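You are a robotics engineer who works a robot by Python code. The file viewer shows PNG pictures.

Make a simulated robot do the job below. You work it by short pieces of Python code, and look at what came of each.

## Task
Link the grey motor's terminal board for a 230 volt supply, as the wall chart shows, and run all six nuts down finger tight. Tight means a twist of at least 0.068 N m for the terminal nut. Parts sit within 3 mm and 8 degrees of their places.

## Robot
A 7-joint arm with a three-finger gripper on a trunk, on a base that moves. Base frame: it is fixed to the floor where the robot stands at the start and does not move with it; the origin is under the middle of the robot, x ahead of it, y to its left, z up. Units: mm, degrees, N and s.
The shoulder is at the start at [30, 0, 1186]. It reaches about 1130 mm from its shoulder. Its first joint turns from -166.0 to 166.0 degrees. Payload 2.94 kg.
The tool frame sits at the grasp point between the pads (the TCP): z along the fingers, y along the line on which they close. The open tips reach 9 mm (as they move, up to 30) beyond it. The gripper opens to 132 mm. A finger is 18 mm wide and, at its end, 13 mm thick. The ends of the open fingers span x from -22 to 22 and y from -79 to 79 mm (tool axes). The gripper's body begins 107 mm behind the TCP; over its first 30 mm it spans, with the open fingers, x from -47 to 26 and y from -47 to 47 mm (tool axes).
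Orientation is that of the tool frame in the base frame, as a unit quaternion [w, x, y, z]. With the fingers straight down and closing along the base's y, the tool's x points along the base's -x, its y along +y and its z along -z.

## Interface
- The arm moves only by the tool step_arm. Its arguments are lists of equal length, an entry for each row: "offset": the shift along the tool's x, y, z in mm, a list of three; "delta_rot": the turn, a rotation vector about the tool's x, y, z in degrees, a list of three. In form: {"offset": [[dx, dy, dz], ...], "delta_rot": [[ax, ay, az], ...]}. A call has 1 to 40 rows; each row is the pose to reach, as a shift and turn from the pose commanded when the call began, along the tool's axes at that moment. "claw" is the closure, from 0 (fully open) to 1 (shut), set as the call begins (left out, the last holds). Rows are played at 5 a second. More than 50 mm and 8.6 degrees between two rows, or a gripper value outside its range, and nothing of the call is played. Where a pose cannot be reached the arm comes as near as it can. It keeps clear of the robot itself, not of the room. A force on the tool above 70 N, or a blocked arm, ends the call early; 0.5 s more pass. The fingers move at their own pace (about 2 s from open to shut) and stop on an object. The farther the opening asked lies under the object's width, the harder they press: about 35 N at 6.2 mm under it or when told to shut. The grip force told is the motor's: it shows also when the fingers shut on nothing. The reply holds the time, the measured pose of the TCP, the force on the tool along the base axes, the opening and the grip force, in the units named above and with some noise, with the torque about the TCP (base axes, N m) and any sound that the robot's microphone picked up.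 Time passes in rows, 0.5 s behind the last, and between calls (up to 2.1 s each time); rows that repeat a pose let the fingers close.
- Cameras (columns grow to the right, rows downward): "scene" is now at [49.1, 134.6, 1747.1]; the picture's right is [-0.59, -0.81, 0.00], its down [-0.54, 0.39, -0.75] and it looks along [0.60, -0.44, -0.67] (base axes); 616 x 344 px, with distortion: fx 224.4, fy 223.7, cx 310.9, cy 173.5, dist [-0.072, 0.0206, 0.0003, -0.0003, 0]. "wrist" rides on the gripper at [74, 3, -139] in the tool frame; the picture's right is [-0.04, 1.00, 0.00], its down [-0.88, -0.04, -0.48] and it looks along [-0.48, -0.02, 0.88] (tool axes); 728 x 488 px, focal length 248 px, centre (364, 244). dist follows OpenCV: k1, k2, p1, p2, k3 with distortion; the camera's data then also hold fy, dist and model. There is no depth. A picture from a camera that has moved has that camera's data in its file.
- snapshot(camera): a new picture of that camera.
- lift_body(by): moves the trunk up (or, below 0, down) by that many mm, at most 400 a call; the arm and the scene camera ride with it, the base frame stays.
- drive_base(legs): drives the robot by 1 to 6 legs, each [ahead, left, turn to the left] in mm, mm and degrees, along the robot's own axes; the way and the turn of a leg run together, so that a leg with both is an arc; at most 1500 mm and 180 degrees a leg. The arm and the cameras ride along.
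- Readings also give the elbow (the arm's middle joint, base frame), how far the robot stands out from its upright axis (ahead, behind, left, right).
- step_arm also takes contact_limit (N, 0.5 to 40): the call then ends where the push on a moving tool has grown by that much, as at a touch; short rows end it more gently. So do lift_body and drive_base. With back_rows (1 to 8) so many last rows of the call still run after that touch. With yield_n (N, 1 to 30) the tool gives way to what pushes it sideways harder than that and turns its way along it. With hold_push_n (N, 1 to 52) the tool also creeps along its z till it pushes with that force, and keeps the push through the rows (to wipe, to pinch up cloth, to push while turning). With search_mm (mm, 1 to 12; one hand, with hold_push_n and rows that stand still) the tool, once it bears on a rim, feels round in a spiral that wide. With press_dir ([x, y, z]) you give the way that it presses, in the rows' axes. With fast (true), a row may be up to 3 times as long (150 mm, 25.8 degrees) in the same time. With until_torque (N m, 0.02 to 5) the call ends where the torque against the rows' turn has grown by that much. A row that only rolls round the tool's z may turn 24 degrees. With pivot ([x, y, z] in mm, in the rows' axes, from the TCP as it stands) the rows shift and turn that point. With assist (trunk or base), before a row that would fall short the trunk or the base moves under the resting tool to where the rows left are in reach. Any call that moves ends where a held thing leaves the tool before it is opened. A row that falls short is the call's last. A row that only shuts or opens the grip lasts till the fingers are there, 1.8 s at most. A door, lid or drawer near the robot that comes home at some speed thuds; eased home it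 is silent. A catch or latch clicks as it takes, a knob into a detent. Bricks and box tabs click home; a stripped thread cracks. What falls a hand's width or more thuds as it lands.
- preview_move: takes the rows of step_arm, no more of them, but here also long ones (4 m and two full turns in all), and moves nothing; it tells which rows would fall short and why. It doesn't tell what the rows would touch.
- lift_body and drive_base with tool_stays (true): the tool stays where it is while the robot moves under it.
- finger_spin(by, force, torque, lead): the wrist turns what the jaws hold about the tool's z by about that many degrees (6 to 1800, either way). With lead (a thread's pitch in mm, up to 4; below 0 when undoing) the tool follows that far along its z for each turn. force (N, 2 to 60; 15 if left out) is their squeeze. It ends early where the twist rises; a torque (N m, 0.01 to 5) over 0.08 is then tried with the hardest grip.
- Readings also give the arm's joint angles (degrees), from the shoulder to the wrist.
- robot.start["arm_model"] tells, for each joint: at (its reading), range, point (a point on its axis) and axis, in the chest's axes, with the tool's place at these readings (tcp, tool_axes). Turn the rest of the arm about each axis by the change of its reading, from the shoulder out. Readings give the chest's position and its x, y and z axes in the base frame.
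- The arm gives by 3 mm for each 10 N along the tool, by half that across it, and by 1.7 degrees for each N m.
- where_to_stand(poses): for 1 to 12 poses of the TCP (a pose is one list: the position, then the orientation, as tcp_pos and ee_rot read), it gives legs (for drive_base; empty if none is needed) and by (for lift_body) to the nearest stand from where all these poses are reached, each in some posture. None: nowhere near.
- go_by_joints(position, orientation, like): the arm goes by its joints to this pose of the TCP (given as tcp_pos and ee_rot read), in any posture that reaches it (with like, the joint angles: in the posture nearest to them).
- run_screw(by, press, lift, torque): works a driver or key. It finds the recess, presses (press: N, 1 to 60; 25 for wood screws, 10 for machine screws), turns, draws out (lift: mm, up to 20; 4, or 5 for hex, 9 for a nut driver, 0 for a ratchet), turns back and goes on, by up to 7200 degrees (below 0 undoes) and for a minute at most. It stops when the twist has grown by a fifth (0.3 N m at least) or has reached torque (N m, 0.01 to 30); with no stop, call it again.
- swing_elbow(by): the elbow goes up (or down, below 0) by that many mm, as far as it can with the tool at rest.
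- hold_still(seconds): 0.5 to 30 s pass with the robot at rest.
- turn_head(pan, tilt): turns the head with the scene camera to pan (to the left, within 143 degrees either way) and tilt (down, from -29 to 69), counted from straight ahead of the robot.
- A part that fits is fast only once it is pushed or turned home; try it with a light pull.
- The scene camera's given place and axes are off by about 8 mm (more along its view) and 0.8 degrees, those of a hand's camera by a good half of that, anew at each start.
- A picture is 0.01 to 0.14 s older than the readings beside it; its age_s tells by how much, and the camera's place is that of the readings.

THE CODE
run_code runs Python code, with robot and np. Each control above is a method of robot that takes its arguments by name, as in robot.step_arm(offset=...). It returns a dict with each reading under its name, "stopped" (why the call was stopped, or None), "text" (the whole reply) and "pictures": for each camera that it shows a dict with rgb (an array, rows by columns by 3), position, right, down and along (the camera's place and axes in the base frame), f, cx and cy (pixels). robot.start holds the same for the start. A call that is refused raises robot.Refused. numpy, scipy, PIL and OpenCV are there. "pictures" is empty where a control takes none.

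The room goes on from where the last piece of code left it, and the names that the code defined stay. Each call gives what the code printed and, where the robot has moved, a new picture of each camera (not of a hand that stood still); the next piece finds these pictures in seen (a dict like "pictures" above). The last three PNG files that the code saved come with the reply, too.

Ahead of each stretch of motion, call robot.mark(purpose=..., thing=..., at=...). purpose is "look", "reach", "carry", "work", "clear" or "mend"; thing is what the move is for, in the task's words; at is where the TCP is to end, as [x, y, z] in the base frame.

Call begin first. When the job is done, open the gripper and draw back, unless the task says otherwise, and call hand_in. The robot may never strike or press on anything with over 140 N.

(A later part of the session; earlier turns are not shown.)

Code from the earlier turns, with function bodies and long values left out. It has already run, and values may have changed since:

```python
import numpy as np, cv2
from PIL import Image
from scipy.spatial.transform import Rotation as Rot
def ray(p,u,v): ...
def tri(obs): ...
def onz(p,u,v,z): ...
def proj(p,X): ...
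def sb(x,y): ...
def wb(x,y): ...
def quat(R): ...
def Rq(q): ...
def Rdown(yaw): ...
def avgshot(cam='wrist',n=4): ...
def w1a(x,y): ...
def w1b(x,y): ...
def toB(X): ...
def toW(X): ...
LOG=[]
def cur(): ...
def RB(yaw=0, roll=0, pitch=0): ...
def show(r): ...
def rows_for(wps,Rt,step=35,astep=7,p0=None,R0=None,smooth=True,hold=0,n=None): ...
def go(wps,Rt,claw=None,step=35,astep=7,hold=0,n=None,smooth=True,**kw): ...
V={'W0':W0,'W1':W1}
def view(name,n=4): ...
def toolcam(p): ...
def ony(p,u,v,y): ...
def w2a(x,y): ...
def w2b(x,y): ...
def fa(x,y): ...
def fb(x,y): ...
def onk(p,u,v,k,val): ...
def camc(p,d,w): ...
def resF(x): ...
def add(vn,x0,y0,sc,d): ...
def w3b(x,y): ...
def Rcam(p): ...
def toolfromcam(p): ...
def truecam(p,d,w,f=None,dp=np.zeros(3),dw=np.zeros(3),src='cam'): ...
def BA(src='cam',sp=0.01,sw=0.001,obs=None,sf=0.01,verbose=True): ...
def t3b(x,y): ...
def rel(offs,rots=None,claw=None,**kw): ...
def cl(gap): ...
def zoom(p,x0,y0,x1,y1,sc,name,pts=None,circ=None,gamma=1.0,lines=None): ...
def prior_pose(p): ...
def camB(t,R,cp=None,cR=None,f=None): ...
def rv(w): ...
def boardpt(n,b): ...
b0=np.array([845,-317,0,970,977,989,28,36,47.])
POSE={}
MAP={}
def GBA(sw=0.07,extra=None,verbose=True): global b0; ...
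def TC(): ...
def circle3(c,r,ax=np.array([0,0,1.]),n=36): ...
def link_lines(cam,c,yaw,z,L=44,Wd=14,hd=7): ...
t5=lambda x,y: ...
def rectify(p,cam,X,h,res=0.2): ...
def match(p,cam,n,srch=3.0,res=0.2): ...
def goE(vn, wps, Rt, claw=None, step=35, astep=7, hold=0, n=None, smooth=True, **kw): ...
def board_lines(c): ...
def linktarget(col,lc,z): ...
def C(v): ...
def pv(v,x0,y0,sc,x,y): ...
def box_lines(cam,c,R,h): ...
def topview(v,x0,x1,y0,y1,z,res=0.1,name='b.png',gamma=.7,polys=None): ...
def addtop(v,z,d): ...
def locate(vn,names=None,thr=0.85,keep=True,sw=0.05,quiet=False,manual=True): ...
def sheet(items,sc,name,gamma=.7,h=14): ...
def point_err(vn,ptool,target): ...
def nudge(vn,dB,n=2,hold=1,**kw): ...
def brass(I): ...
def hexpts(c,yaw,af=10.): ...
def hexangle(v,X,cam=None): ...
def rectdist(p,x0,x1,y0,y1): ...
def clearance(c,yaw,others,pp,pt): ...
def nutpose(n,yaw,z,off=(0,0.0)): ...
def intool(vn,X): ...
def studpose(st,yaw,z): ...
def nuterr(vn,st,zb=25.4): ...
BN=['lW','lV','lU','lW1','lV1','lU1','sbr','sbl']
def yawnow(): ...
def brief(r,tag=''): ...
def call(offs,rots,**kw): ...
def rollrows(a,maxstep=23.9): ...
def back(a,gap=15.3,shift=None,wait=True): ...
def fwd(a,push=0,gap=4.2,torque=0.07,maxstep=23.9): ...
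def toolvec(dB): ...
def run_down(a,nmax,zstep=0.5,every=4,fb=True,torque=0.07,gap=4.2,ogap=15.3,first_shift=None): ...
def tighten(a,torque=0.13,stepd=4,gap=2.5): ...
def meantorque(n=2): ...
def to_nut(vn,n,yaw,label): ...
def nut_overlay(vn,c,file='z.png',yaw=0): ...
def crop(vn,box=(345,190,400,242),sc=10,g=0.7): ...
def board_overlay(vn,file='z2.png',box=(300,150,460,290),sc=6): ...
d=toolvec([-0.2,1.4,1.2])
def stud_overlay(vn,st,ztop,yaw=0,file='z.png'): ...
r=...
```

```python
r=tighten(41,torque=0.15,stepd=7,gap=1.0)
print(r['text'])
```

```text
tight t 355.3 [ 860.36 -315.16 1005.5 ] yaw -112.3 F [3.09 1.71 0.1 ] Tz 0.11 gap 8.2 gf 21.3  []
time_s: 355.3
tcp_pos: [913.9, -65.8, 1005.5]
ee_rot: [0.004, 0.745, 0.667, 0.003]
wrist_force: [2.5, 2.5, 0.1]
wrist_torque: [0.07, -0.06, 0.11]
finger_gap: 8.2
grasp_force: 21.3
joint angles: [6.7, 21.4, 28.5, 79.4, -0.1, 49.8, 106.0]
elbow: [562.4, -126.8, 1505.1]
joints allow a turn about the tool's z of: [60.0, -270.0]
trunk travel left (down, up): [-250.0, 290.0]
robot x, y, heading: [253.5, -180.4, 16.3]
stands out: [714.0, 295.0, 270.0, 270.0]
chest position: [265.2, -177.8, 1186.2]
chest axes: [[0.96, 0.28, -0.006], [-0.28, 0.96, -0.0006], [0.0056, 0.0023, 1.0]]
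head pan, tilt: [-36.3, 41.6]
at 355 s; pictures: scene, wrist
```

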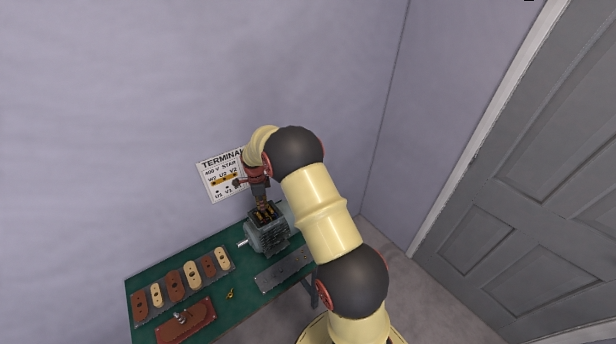

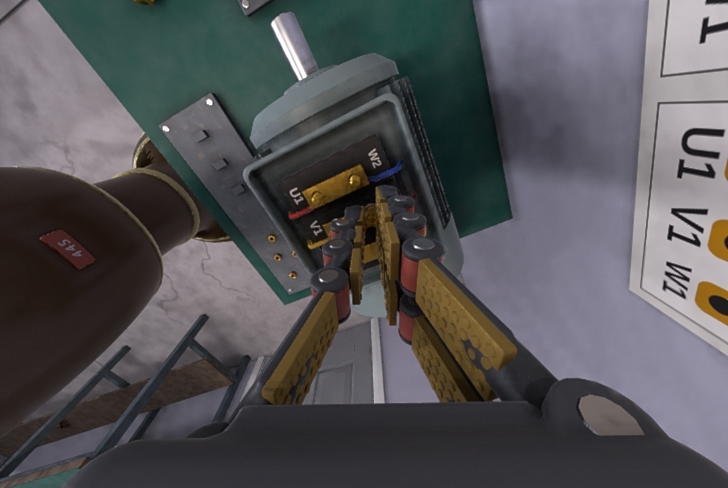

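```python
r=back(44,gap=12.6);brief(r,'back')
r=tighten(40,torque=0.17,stepd=7,gap=1.0)
view('B14');locate('B14',BN,keep=False);stud_overlay('B14','U2',986.2,yawnow())
```

```text
back t 356.8 [ 858.31 -316.13 1005.  ] yaw -68.4 F [-0.99  0.18  0.4 ] Tz -0.01 gap 13.4 gf 0.0  []
tight t 359.9 [ 860.31 -314.62 1003.4 ] yaw -108.4 F [-0.67  0.92 -0.2 ] Tz 0.08 gap 7.4 gf 34.7  []
B14 pose [ 860.2  -315.84 1004.23] rot [   0.19   -0.54 -108.34] corr [-0.68 -0.91  0.23] used [('lV', 0.97), ('lU', 0.96), ('lV1', 0.96), ('lU1', 0.97)] cost 3.2
at 360 s; pictures: scene, wrist, z.png
```

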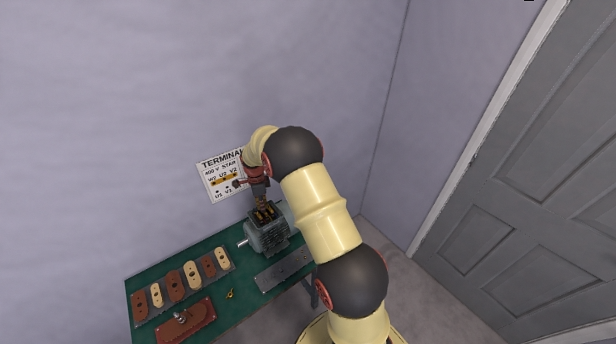

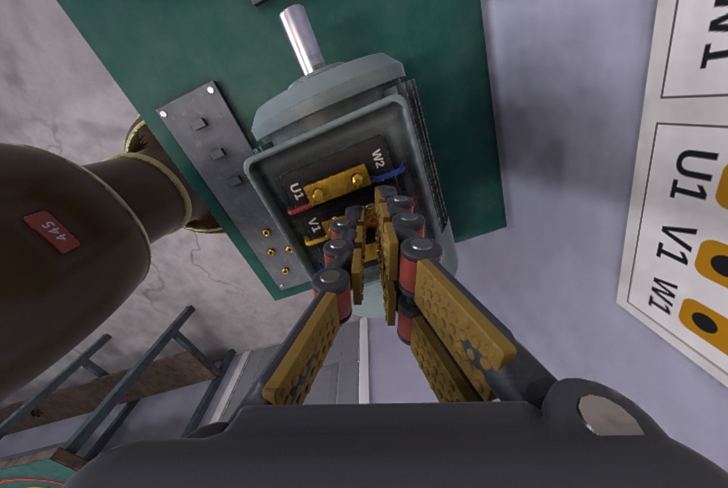

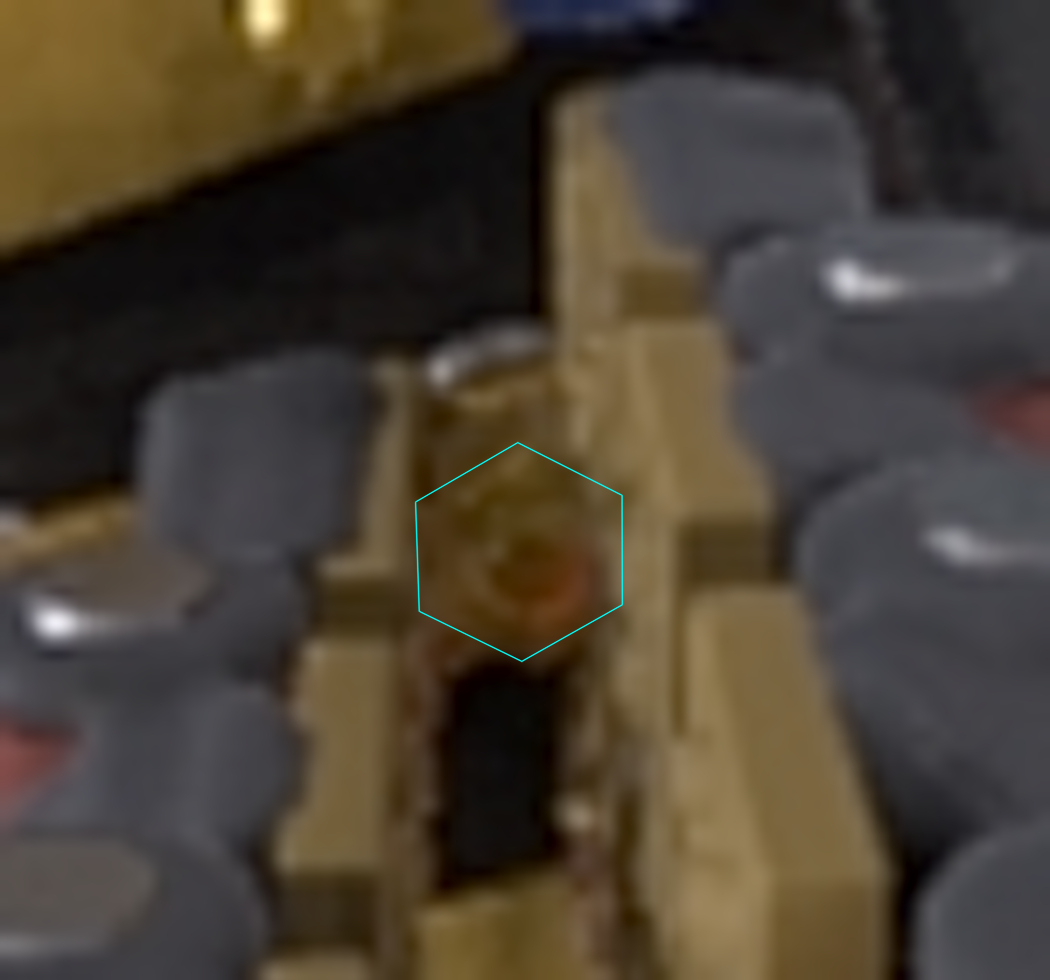

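```python
print(meantorque(3))
for r_ in LOG[-6:]: print(r_['time_s'],r_['wrist_torque'],r_['wrist_force'],r_['finger_gap'],r_['grasp_force'])
print(robot.snapshot(camera='wrist').keys())
```

```text
head pan, tilt: [-36.3, 41.6] [0.03, 0.04, 0.04]
0.036666666666666674
349.0 [0.09, -0.05, 0.07] [2.3, 2.5, 0.7] 7.9 18.6
350.5 [0.02, 0.02, 0.0] [0.8, 0.1, 0.2] 13.5 0.1
352.1 [0.04, -0.06, 0.04] [2.1, -0.3, 0.3] 8.2 22.3
355.3 [0.07, -0.06, 0.11] [2.5, 2.5, 0.1] 8.2 21.3
356.8 [-0.02, 0.01, -0.01] [-1.0, -0.1, 0.4] 13.4 0.0
359.9 [0.07, 0.04, 0.08] [-0.9, 0.7, -0.2] 7.4 34.7
dict_keys(['stopped', 'text', 'taken', 'pictures'])
at 361 s; pictures: scene, wrist
```

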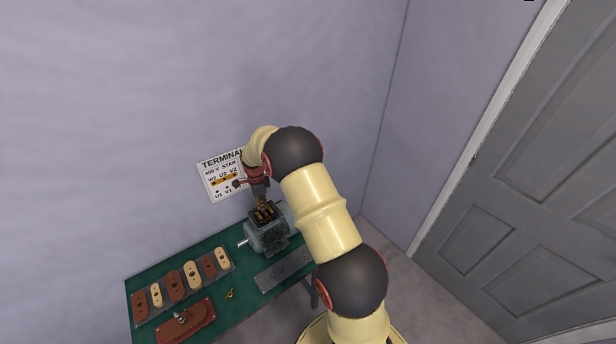

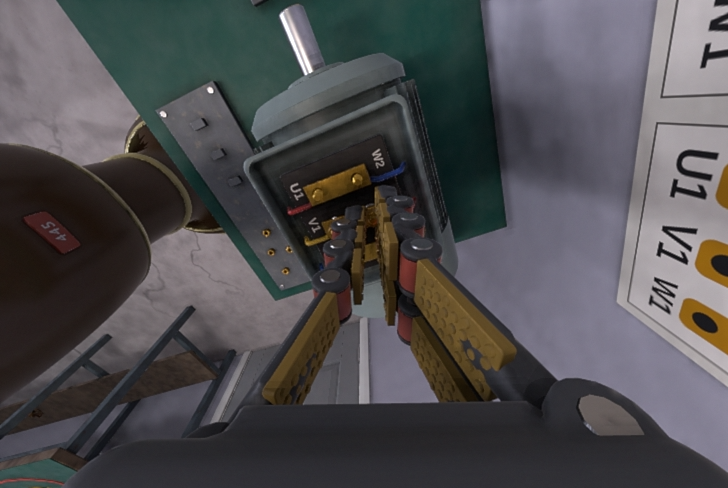

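```python
r=back(40,gap=12.6);brief(r,'back')
view('B15');locate('B15',BN,keep=False);stud_overlay('B15','U2',986.2,-108.4)
r=tighten(44,torque=0.14,stepd=7,gap=1.0)
print(r['text'])
```

```text
back t 362.9 [ 860.14 -314.47 1003.8 ] yaw -68.5 F [-0.3  -0.33  0.8 ] Tz -0.02 gap 13.0 gf 0.1  []
B15 pose [ 860.26 -315.67 1004.03] rot [  0.15  -0.34 -68.46] corr [-0.3  -1.32  0.15] used [('lW', 0.97), ('lV', 0.98), ('lU', 0.95), ('lW1', 0.97), ('lV1', 0.98), ('lU1', 0.96)] cost 3.4
tight t 365.4 [ 860.29 -315.76 1005.1 ] yaw -70.2 F [-1.33 -1.39  0.3 ] Tz 0.05 gap 8.2 gf 34.8 stopped in row 4: the torque grew by the amount asked; the commanded pose is now the measured one []
time_s: 365.4
tcp_pos: [914.0, -66.4, 1005.1]
ee_rot: [0.006, 0.455, 0.89, 0.0]
wrist_force: [-0.9, -1.7, 0.3]
wrist_torque: [0.05, 0.04, 0.05]
finger_gap: 8.2
grasp_force: 34.8
joint angles: [6.6, 21.5, 28.5, 79.3, -0.5, 49.8, 64.1]
elbow: [563.5, -124.2, 1504.8]
joints allow a turn about the tool's z of: [100.0, -230.0]
trunk travel left (down, up): [-250.0, 290.0]
robot x, y, heading: [253.5, -180.4, 16.3]
stands out: [714.0, 295.0, 270.0, 270.0]
chest position: [265.8, -178.3, 1184.7]
chest axes: [[0.96, 0.2799, -0.0055], [-0.2799, 0.96, -0.0001], [0.0053, 0.0017, 1.0]]
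head pan, tilt: [-36.3, 41.6]
stopped in row 4: the torque grew by the amount asked; the commanded pose is now the measured one
at 365 s; pictures: scene, wrist, z.png
```

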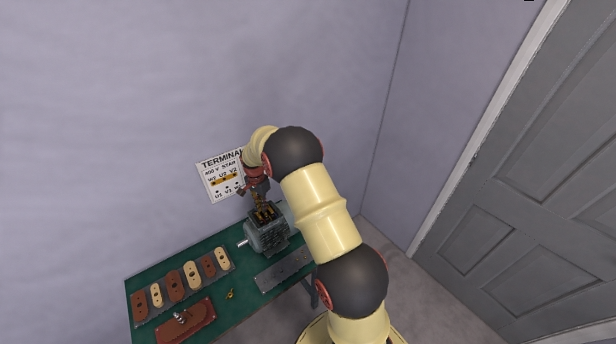

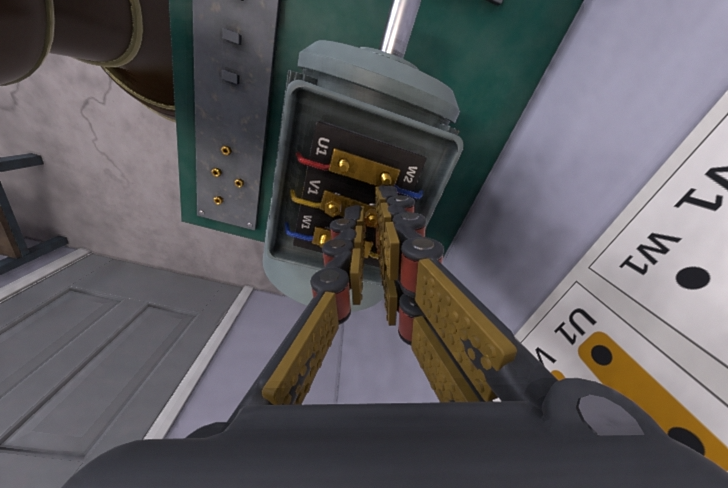

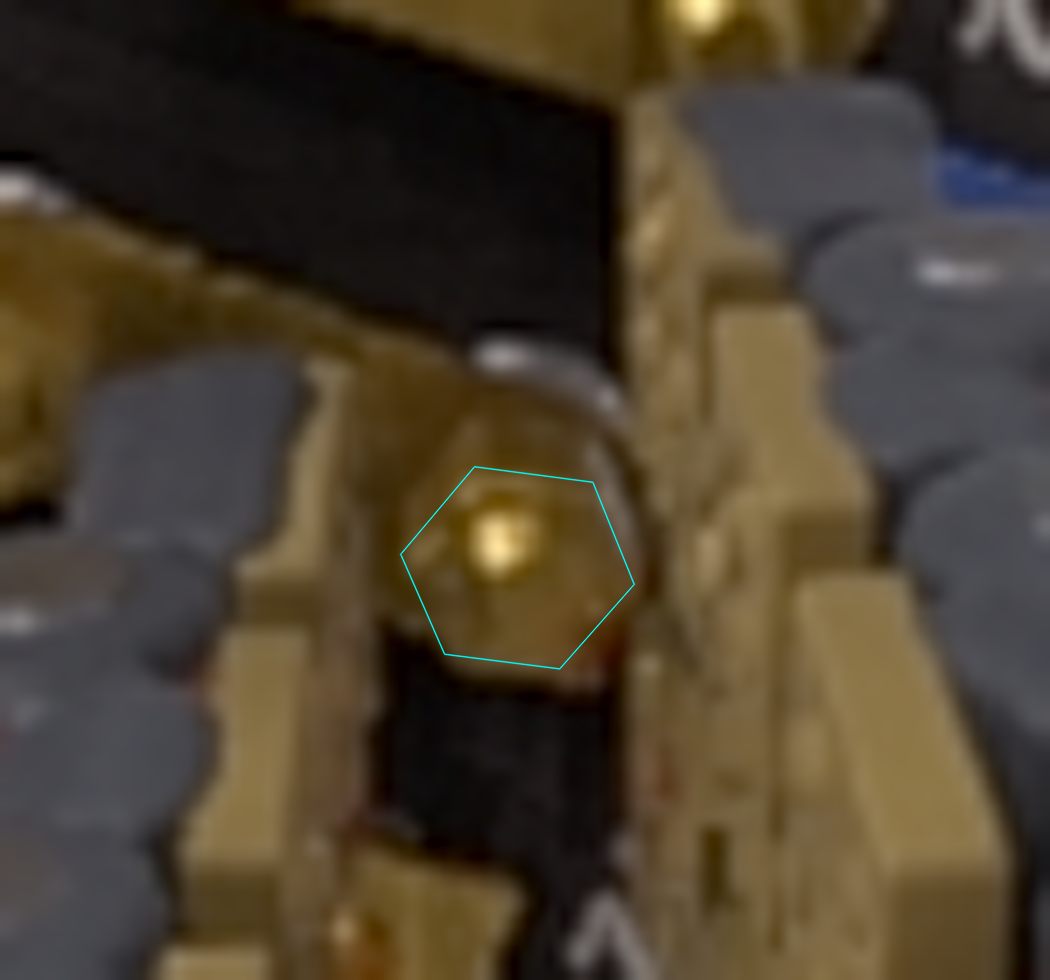

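```python
rots=[[0,0,x] for x in rollrows(24,6)]
r=call([[0,0,0]]*len(rots),rots,until_torque=0.13);brief(r,'tight')
```

```text
tight t 366.3 [ 860.32 -315.66 1005.  ] yaw -77.5 F [-0.08  0.44  1.8 ] Tz 0.06 gap 7.9 gf 35.0 stopped in row 3: the torque grew by the amount asked; the commanded pose is now the measured one []
at 366 s; pictures: scene, wrist
```

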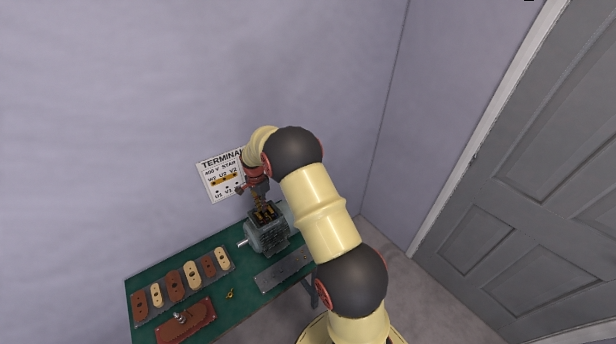

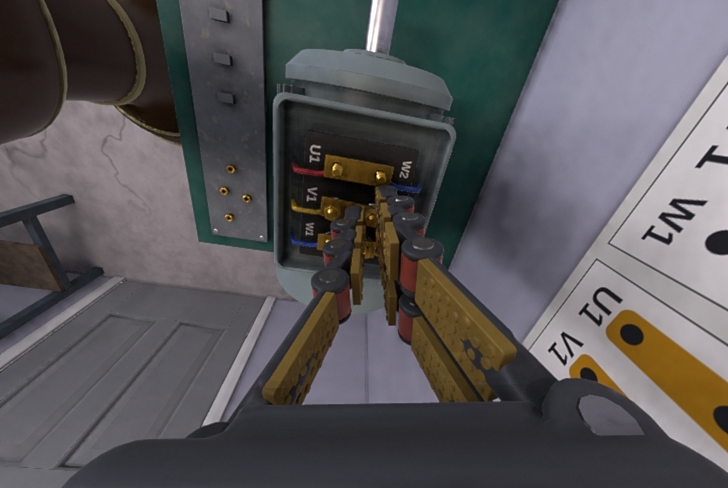

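```python
for k in ['A12','A13','A14','A15','B6','B12','B14']:
    if k in POSE: print(k,POSE[k][0],Rot.from_matrix(POSE[k][1]@np.diag([-1.,1,-1])).as_rotvec(degrees=True))
```

```text
A12 [ 833.59 -316.91 1005.02] [ 0.01  0.21 28.74]
A13 [ 833.78 -317.55 1004.16] [ -0.27   0.23 -17.21]
A14 [ 833.8  -317.54 1003.57] [ -0.29   0.68 -18.31]
A15 [ 833.27 -317.79 1031.68] [ -0.42   0.62 -18.41]
B6 [ 857.62 -316.68 1020.65] [  0.27  -0.27 -68.14]
B12 [ 860.52 -316.17 1004.7 ] [  0.23   0.02 -68.16]
B14 [ 860.2  -315.84 1004.23] [   0.19   -0.54 -108.34]
at 366 s; pictures: none, as the robot has not moved
```

```python
def rect(v,z,res=0.25): return rectify(V[v],C(v),np.array([847,-316,z]),(65,75),res)
ims=[]
for z in (975,985):
    a=rect('A12',z);b=rect('B14',z)
    g=lambda I:(np.clip(I.mean(2)/160,0,1)**0.8*255).astype(np.uint8)
    ims.append(np.dstack([g(a),g(b),g(b)]))
Image.fromarray(np.hstack(ims)).save('rim.png')
topview('B6',785,910,-390,-240,980,res=0.15,name='b.png')
```

```text
at 366 s; pictures: rim.png, b.png
```

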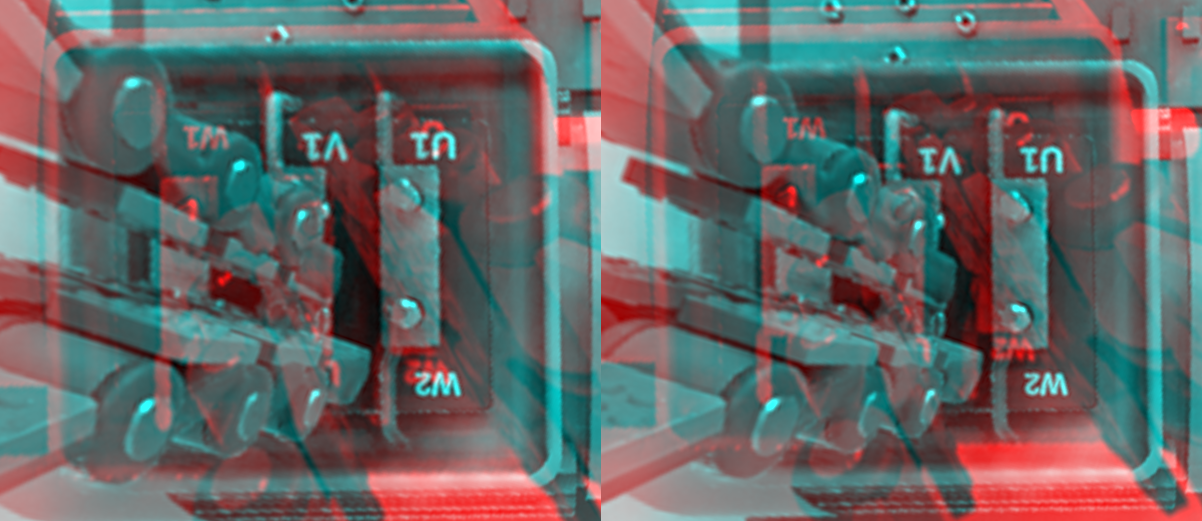

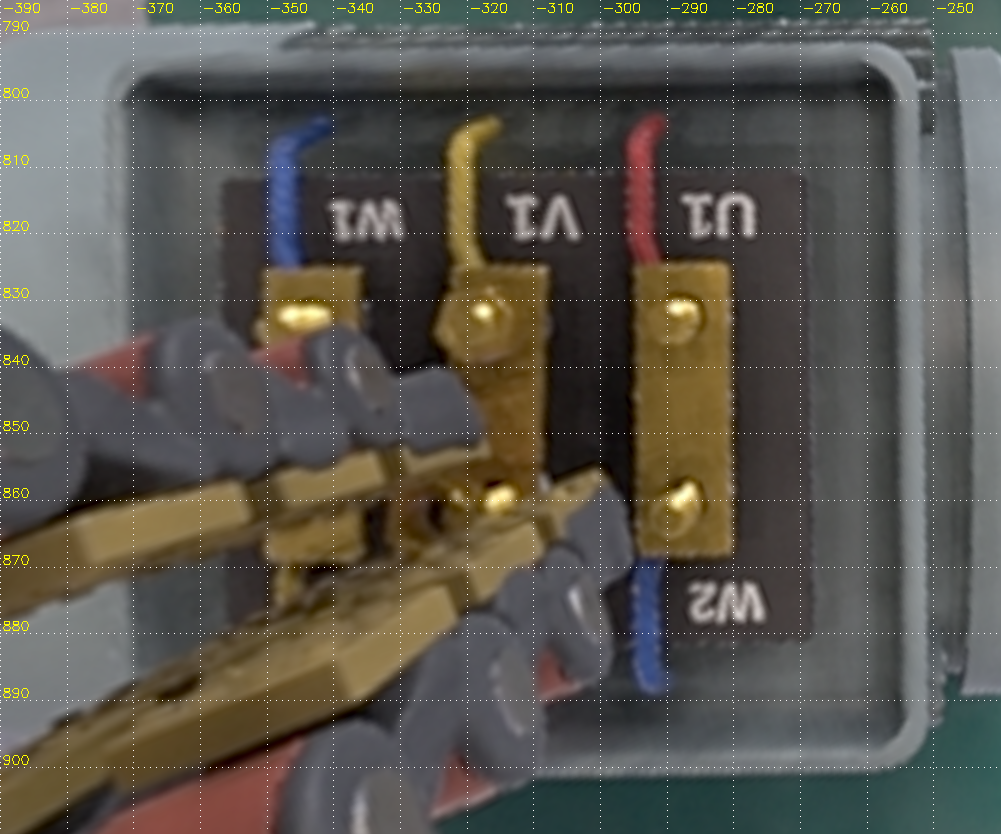

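```python
def leave_to_nut(vn,n,yaw,label,prev,ogap=12.8):
    t,R=POSE[vn]
    robot.mark(purpose="clear",thing=prev,at=toW([t[0],t[1],t[2]+26]).tolist())
    r=call([[0,0,0],[0,0,-5],[0,0,-14],[0,0,-26]],[[0,0,0]]*4,claw=cl(ogap));brief(r,'clear')
    return r
def to_nut2(vn,n,yaw,label,bias=(0,0)):
    tg=nutpose(n,yaw,814,off=(0.2,0.2))
    robot.mark(purpose="reach",thing=label,at=toW([tg[0],tg[1],800.4]).tolist())
    t=POSE[vn][0];tg=tg+np.array([bias[0],bias[1],0])
    return goE(vn,[[t[0]-25,t[1],1046],[735,(t[1]+tg[1])/2,1040],[tg[0],tg[1],960],tg],RB(yaw),claw=cl(16.2),step=45,hold=2)
view('B16');locate('B16',BN,keep=False)
leave_to_nut('B16','n4',-61.5,'third nut','second nut on stud U2')
view('B17');locate('B17',BN,keep=False)
board_overlay('B17')
r=to_nut2('B17','n4',-61.5,'third nut',bias=(-1,-1))
view('C1');locate('C1',['sbr','sbl','sfr','sfl'],keep=False)
print(intool('C1',MAP['n4']))
def nut_meas_overlay(vn,n,yaw,file='z.png'):
    zoom(V[vn],335,175,410,245,14,file,lines=[np.array([proj(C(vn),q) for q in hexpts(MAP[n],yaw)])],gamma=0.8)
nut_meas_overlay('C1','n4',-61.5)
```

```text
B16 pose [ 860.36 -316.37 1003.68] rot [ -0.34  -0.59 -77.47] corr [-0.25 -0.84 -0.24] used [('lW', 0.97), ('lV', 0.97), ('lU', 0.96), ('lW1', 0.95), ('lV1', 0.97), ('lU1', 0.96)] cost 4.3
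clear t 367.8 [ 859.01 -314.77 1030.5 ] yaw -77.3 F [-0.67 -0.54  0.7 ] Tz 0.00 gap 14.2 gf 0.0  []
B17 pose [ 859.62 -315.96 1029.2 ] rot [ -0.31  -0.55 -77.37] corr [ 0.01 -0.63 -0.64] used [('lW', 0.96), ('lV', 0.98), ('lU', 0.97), ('lW1', 0.96), ('lV1', 0.97), ('lU1', 0.98)] cost 3.3
t 370.8 B [ 671.74 -365.62  815.5 ] rot [  0.12  -0.02 -61.65] F [-0.52 -0.37  0.7 ] T [ 0.03  0.   -0.03] gap 17.1 gf 0.1 stop None
    ['mean force: [0.22, 0.1, -0.35]', "joints allow a turn about the tool's z of: [120.0, -210.0]"]
C1 pose [ 672.2  -365.19  815.37] rot [  0.15   0.03 -61.61] corr [ 0.25 -0.03 -0.24] used [('sbr', 0.9), ('sfr', 0.94)] cost 0.9
[ 3.01  0.87 32.24]
at 371 s; pictures: scene, wrist, z2.png, z.png
```

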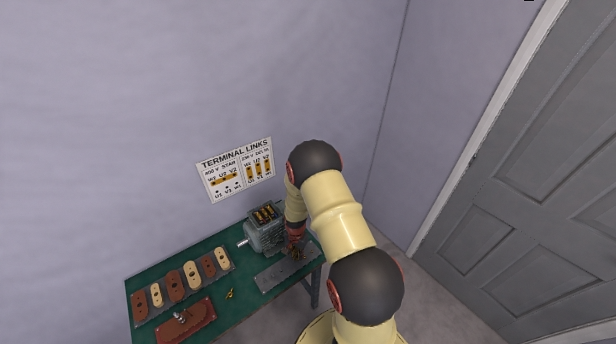

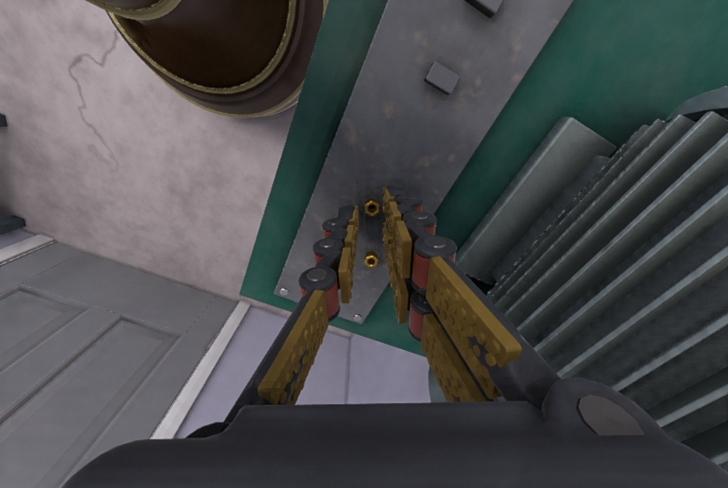

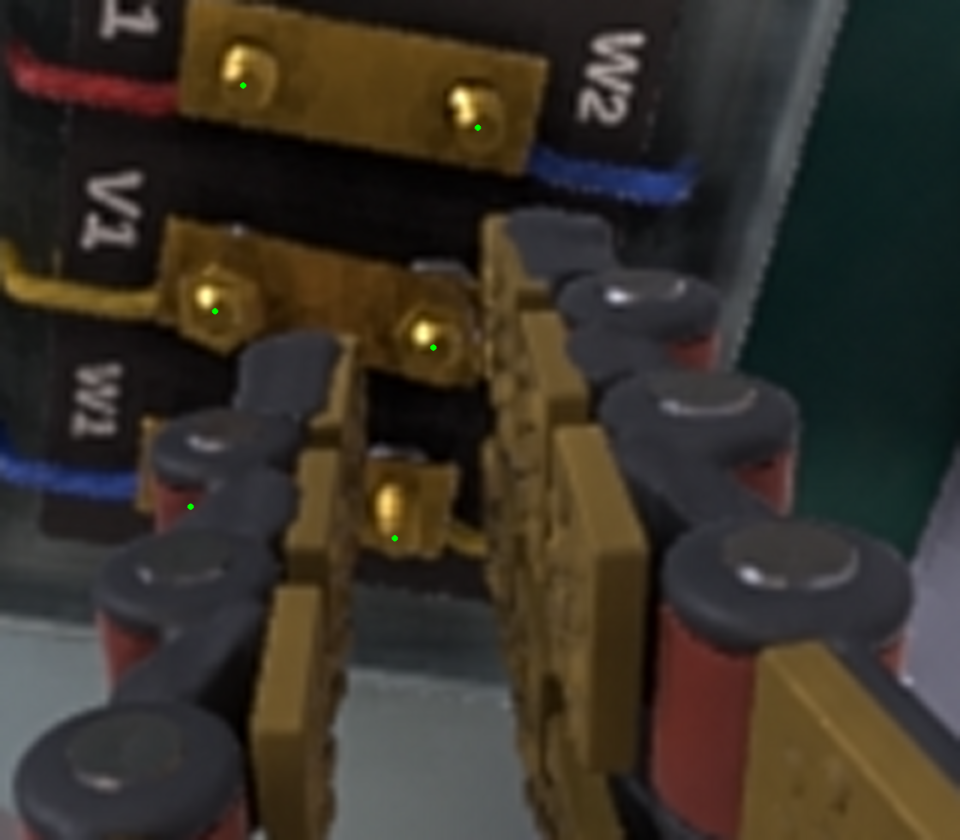

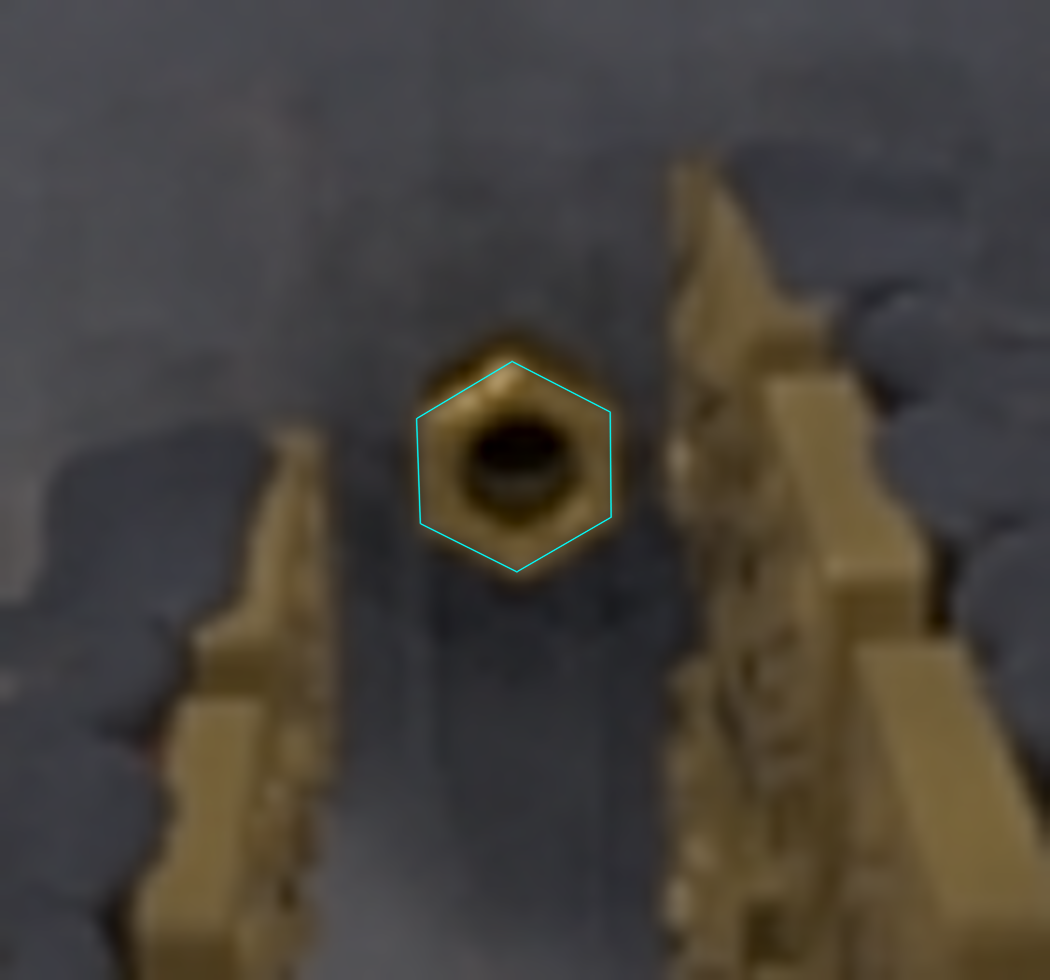

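```python
R=POSE['C1'][1]
d=R.T@np.array([-0.6,1.8,-14.9])
r=rel([[d[0],d[1],3],[d[0],d[1],10],d,d])
view('C2');locate('C2',['sbr','sbl','sfr','sfl'],keep=False)
print(intool('C2',MAP['n4']))
nut_overlay('C2',[0.0,0.3,intool('C2',MAP['n4'])[2]])
```

```text
t 371.9 B [ 670.08 -363.06  800.8 ] rot [  0.12  -0.02 -61.65] F [0.71 0.32 0.  ] T [0.01 0.01 0.  ] gap 17.1 gf 0.1 stop None
    ["joints allow a turn about the tool's z of: [120.0, -210.0]"]
C2 pose [ 670.26 -362.21  799.8 ] rot [  0.14  -0.03 -61.6 ] corr [ 0.36 -0.   -0.54] used [('sbr', 0.96), ('sfr', 0.95)] cost 2.8
[-0.5   1.19 16.67]
at 372 s; pictures: scene, wrist, z.png
```

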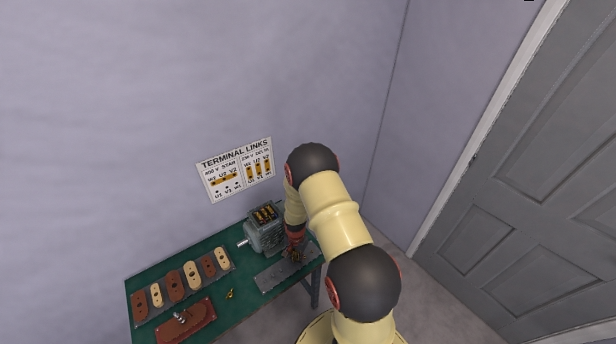

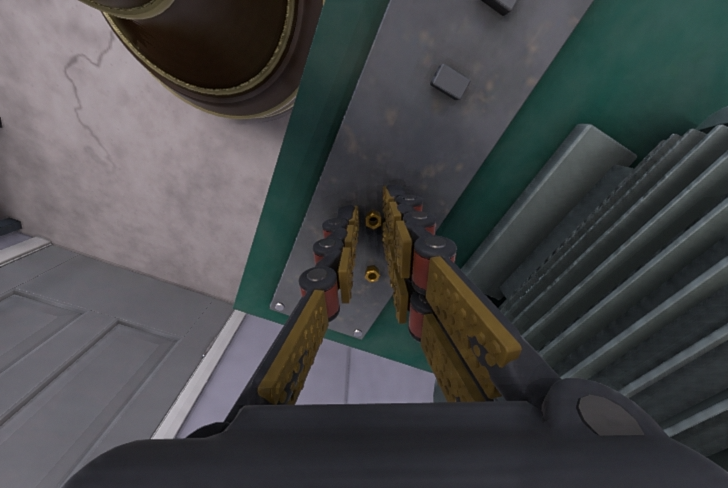

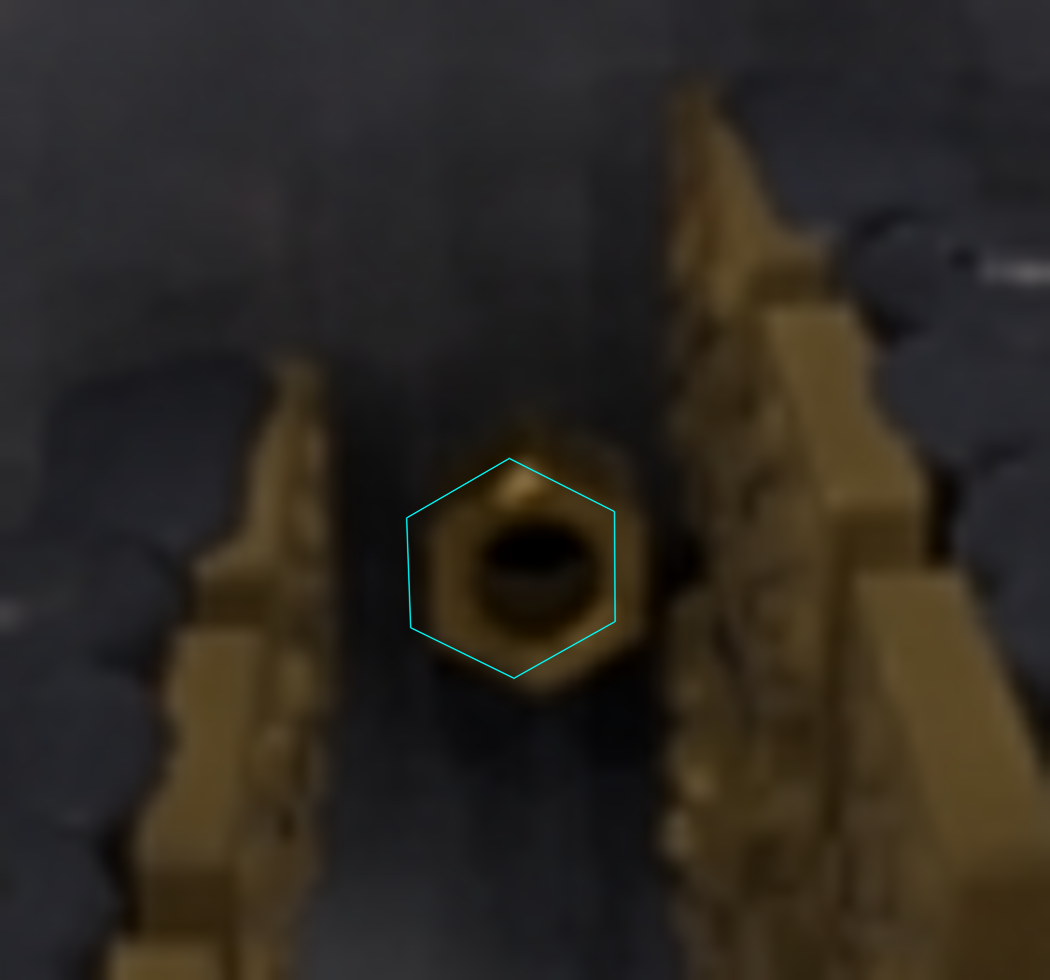

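```python
r=rel([[-0.2,0.2,-0.2]]*4,claw=cl(5.0))
view('C3');locate('C3',['sbr','sbl','sfr','sfl'],keep=False);print(intool('C3',MAP['n4']))
nut_overlay('C3',[0.2,0.95,16.8])
```

```text
t 373.3 B [ 670.59 -360.92  799.4 ] rot [  0.14   0.1  -61.65] F [ 0.41  0.71 -0.2 ] T [-0.01  0.03  0.02] gap 7.2 gf 25.2 stop None
    ['mean force: [0.04, 0.21, 0.13]', "joints allow a turn about the tool's z of: [120.0, -210.0]"]
C3 pose [ 670.58 -361.02  799.7 ] rot [  0.11   0.11 -61.6 ] corr [ 0.09 -0.39  0.03] used [('sbr', 0.93), ('sfr', 0.92)] cost 1.3
[-1.42  0.37 16.56]
at 373 s; pictures: scene, wrist, z.png
```

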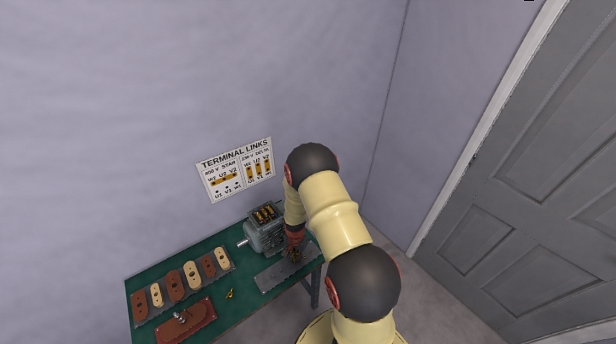

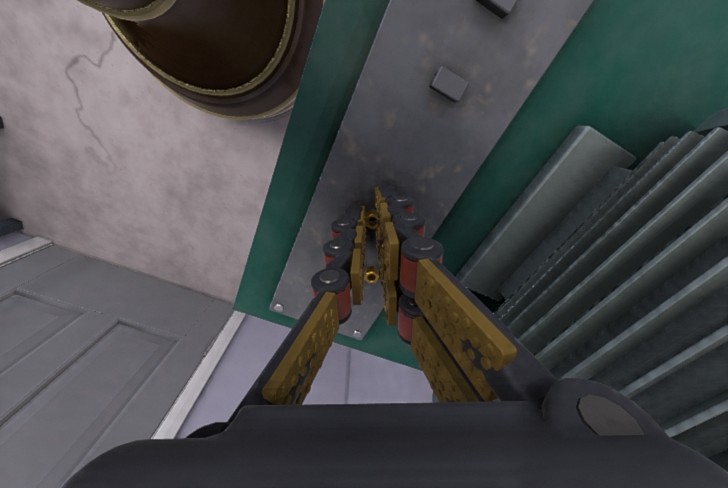

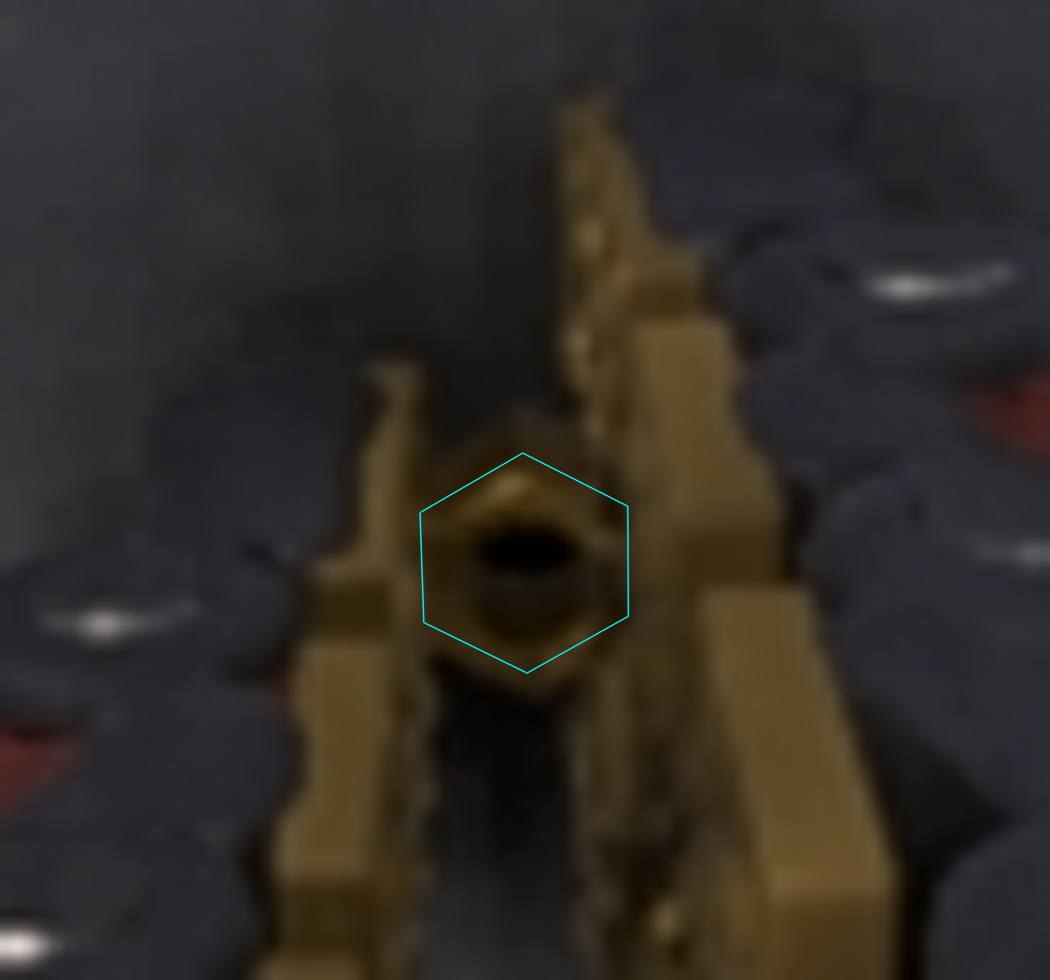

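```python
NO=np.array([0.6,0.9])
def carry(vn,st,yaw,label,bias=(1.5,0),z=1016.5):
    tg=studpose(st,yaw,z)
    robot.mark(purpose="carry",thing=label,at=toW([tg[0],tg[1],1006]).tolist())
    tg=tg+np.array([bias[0],bias[1],0]);t=POSE[vn][0]
    return goE(vn,[[t[0],t[1],900],[min(t[0]+25,700),t[1]+(tg[1]-t[1])*0.25,1030],[tg[0]-60,t[1]+(tg[1]-t[1])*0.75,1052],[tg[0],tg[1],1046],tg],RB(yaw),step=42,hold=2)
r=carry('C3','V2',-95,'third nut to stud V2')
view('C4');locate('C4',BN,keep=False)
print('err',nuterr('C4','V2',24.3))
board_overlay('C4',box=(290,120,470,280),sc=5)
nut_overlay('C4',[0.2,0.95,16.8])
```

```text
t 376.6 B [ 861.9  -343.89 1016.9 ] rot [  0.25  -0.04 -94.55] F [ 0.49  0.27 -0.8 ] T [-0.04 -0.02 -0.02] gap 7.2 gf 25.4 stop None
    ['mean force: [0.1, 0.07, 0.08]', "joints allow a turn about the tool's z of: [80.0, -250.0]"]
C4 pose [ 861.18 -344.96 1016.72] rot [  0.17  -0.   -94.55] corr [-0.97 -1.08  0.28] used [('lW', 0.98), ('lV', 0.97), ('lU', 0.95), ('lW1', 0.97), ('lV1', 0.98), ('lU1', 0.95)] cost 4.1
err [-0.71  0.5  -4.26]
at 377 s; pictures: scene, wrist, z2.png, z.png
```

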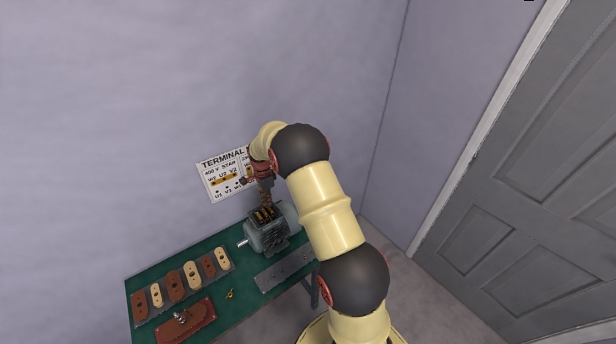

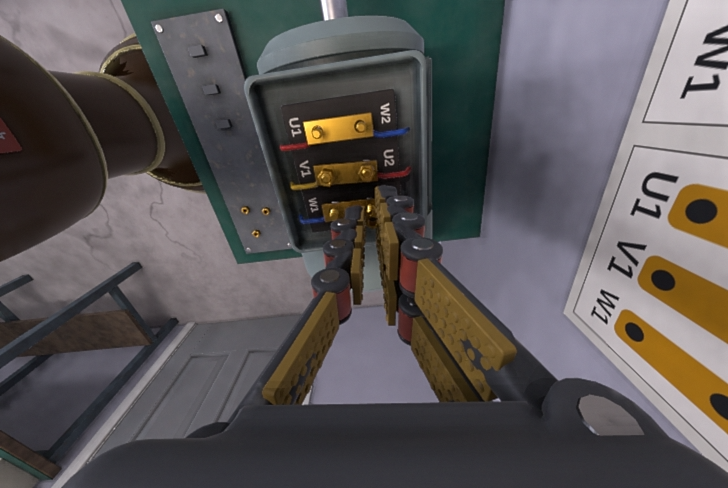

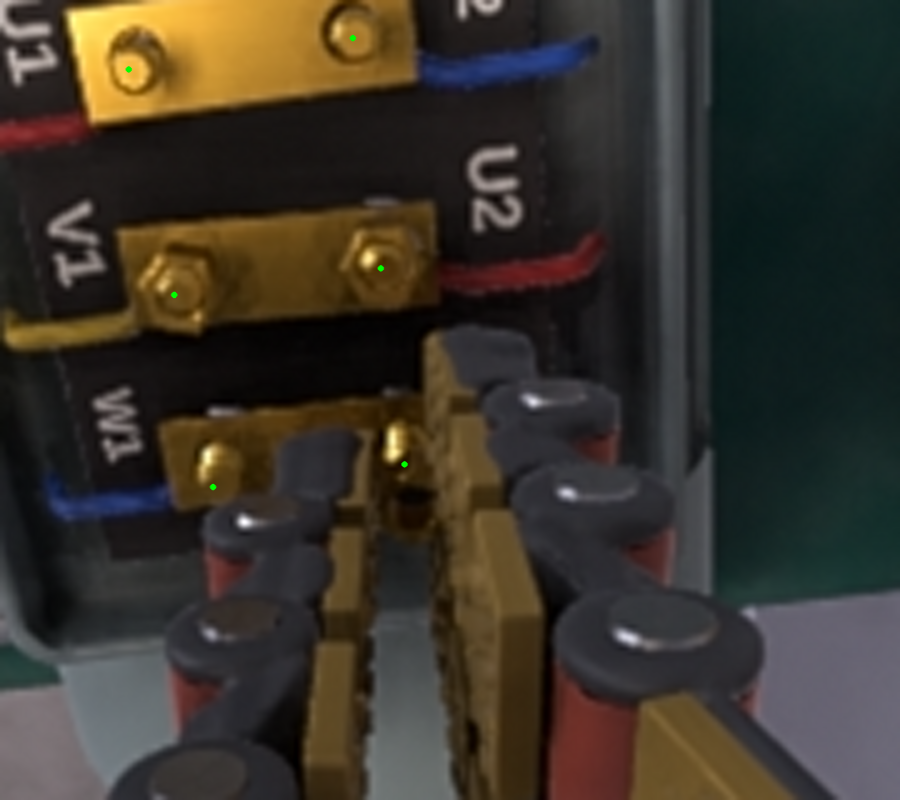

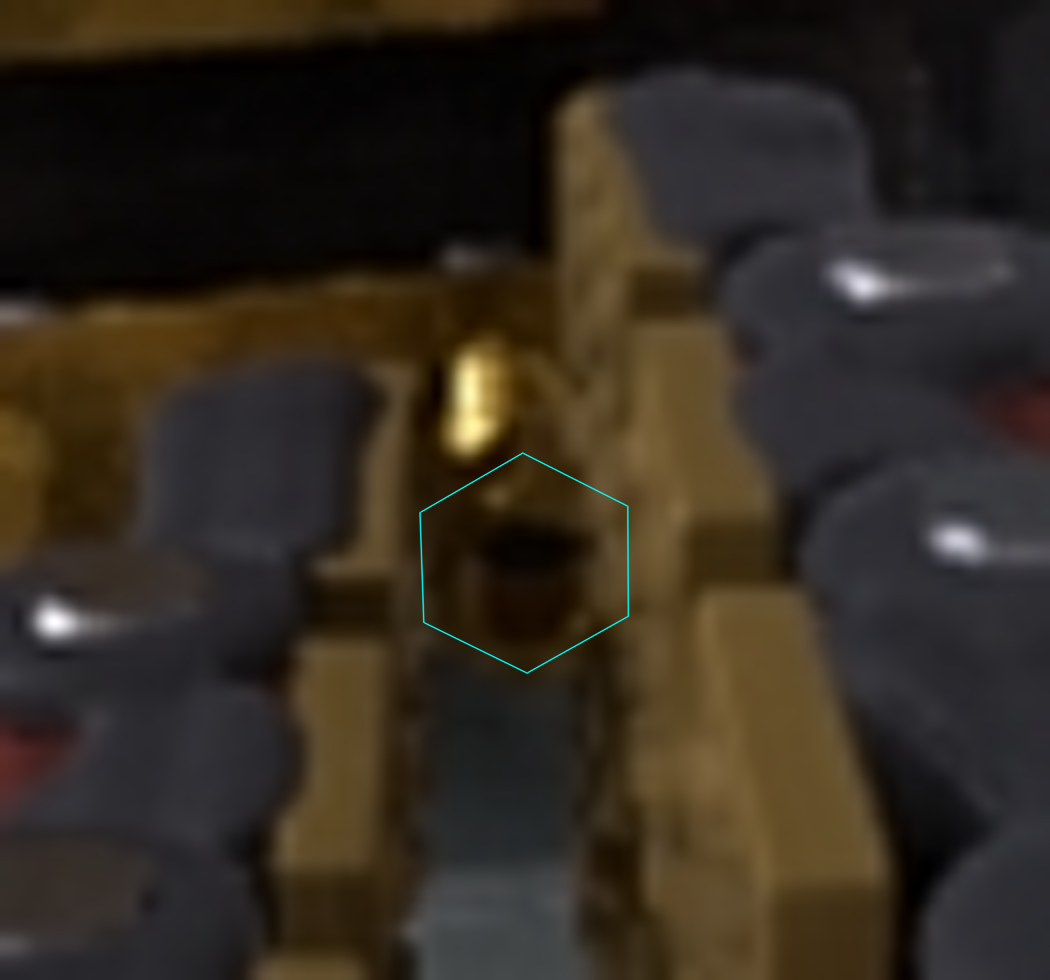

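```python
R=POSE['C4'][1]
offs=[R.T@np.array([-0.6,0.2,-z]) for z in (2,4,6,8,9.5)]
r=rel(offs,contact_limit=2.5)
view('C5');locate('C5',BN,keep=False)
e=nuterr('C5','V2',24.3);print('err',e)
if e[2]>2.5:
    r=rel([[0,0,0]]*6,hold_push_n=3)
    view('C6');locate('C6',BN,keep=False);print('err',nuterr('C6','V2',24.3))
    nut_overlay('C6',[0.2,0.95,16.8])
```

```text
t 378.1 B [ 860.17 -344.85 1011.  ] rot [  0.15   0.11 -94.97] F [-0.03 -0.1   0.6 ] T [-0.02 -0.03 -0.04] gap 7.2 gf 25.1 stop stopped in row 5: the force on the tool changed by as much as was asked; the commanded pose now lies on the row's line, as far along as the tool got
    ["joints allow a turn about the tool's z of: [80.0, -250.0]", "stopped in row 5: the force on the tool changed by as much as was asked; the commanded pose now lies on the row's line, as far along as the tool got"]
C5 pose [ 860.23 -345.06 1010.24] rot [  0.14   0.09 -94.99] corr [-0.55 -0.63  0.27] used [('lW', 0.98), ('lV', 0.97), ('lU', 0.95), ('lW1', 0.97), ('lV1', 0.97), ('lU1', 0.95)] cost 2.2
err [0.27 0.59 2.23]
at 378 s; pictures: scene, wrist
```

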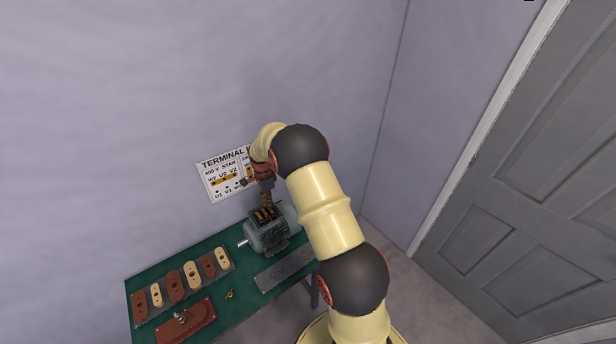

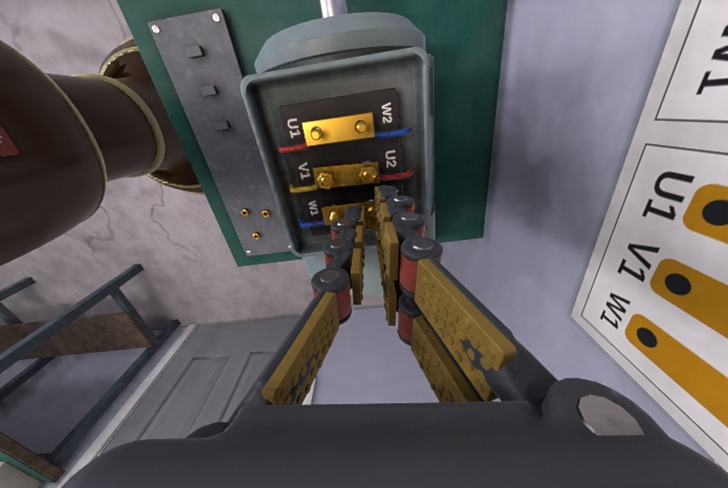

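```python
d=POSE['C5'][1].T@np.array([0.1,0.35,0])
r=rel([d]*8,hold_push_n=3)
view('C6');locate('C6',BN,keep=False);print('err',nuterr('C6','V2',24.3))
nut_overlay('C6',[0.2,0.95,16.8])
```

```text
t 380.0 B [ 860.43 -344.3  1005.8 ] rot [  0.02   0.13 -94.97] F [-3.13  1.42  2.2 ] T [-0.01  0.04 -0.02] gap 7.2 gf 24.3 stop None
    ['mean force: [-1.9, 0.94, 1.64]', "joints allow a turn about the tool's z of: [80.0, -250.0]"]
C6 pose [ 860.82 -344.22 1005.23] rot [  0.09   0.16 -95.03] corr [-0.48 -0.47  0.26] used [('lW', 0.96), ('lV', 0.96), ('lU', 0.95), ('lW1', 0.97), ('lV1', 0.97), ('lU1', 0.95), ('sbl', 0.86)] cost 5.8
err [-0.28 -0.25  7.24]
at 380 s; pictures: scene, wrist, z.png
```

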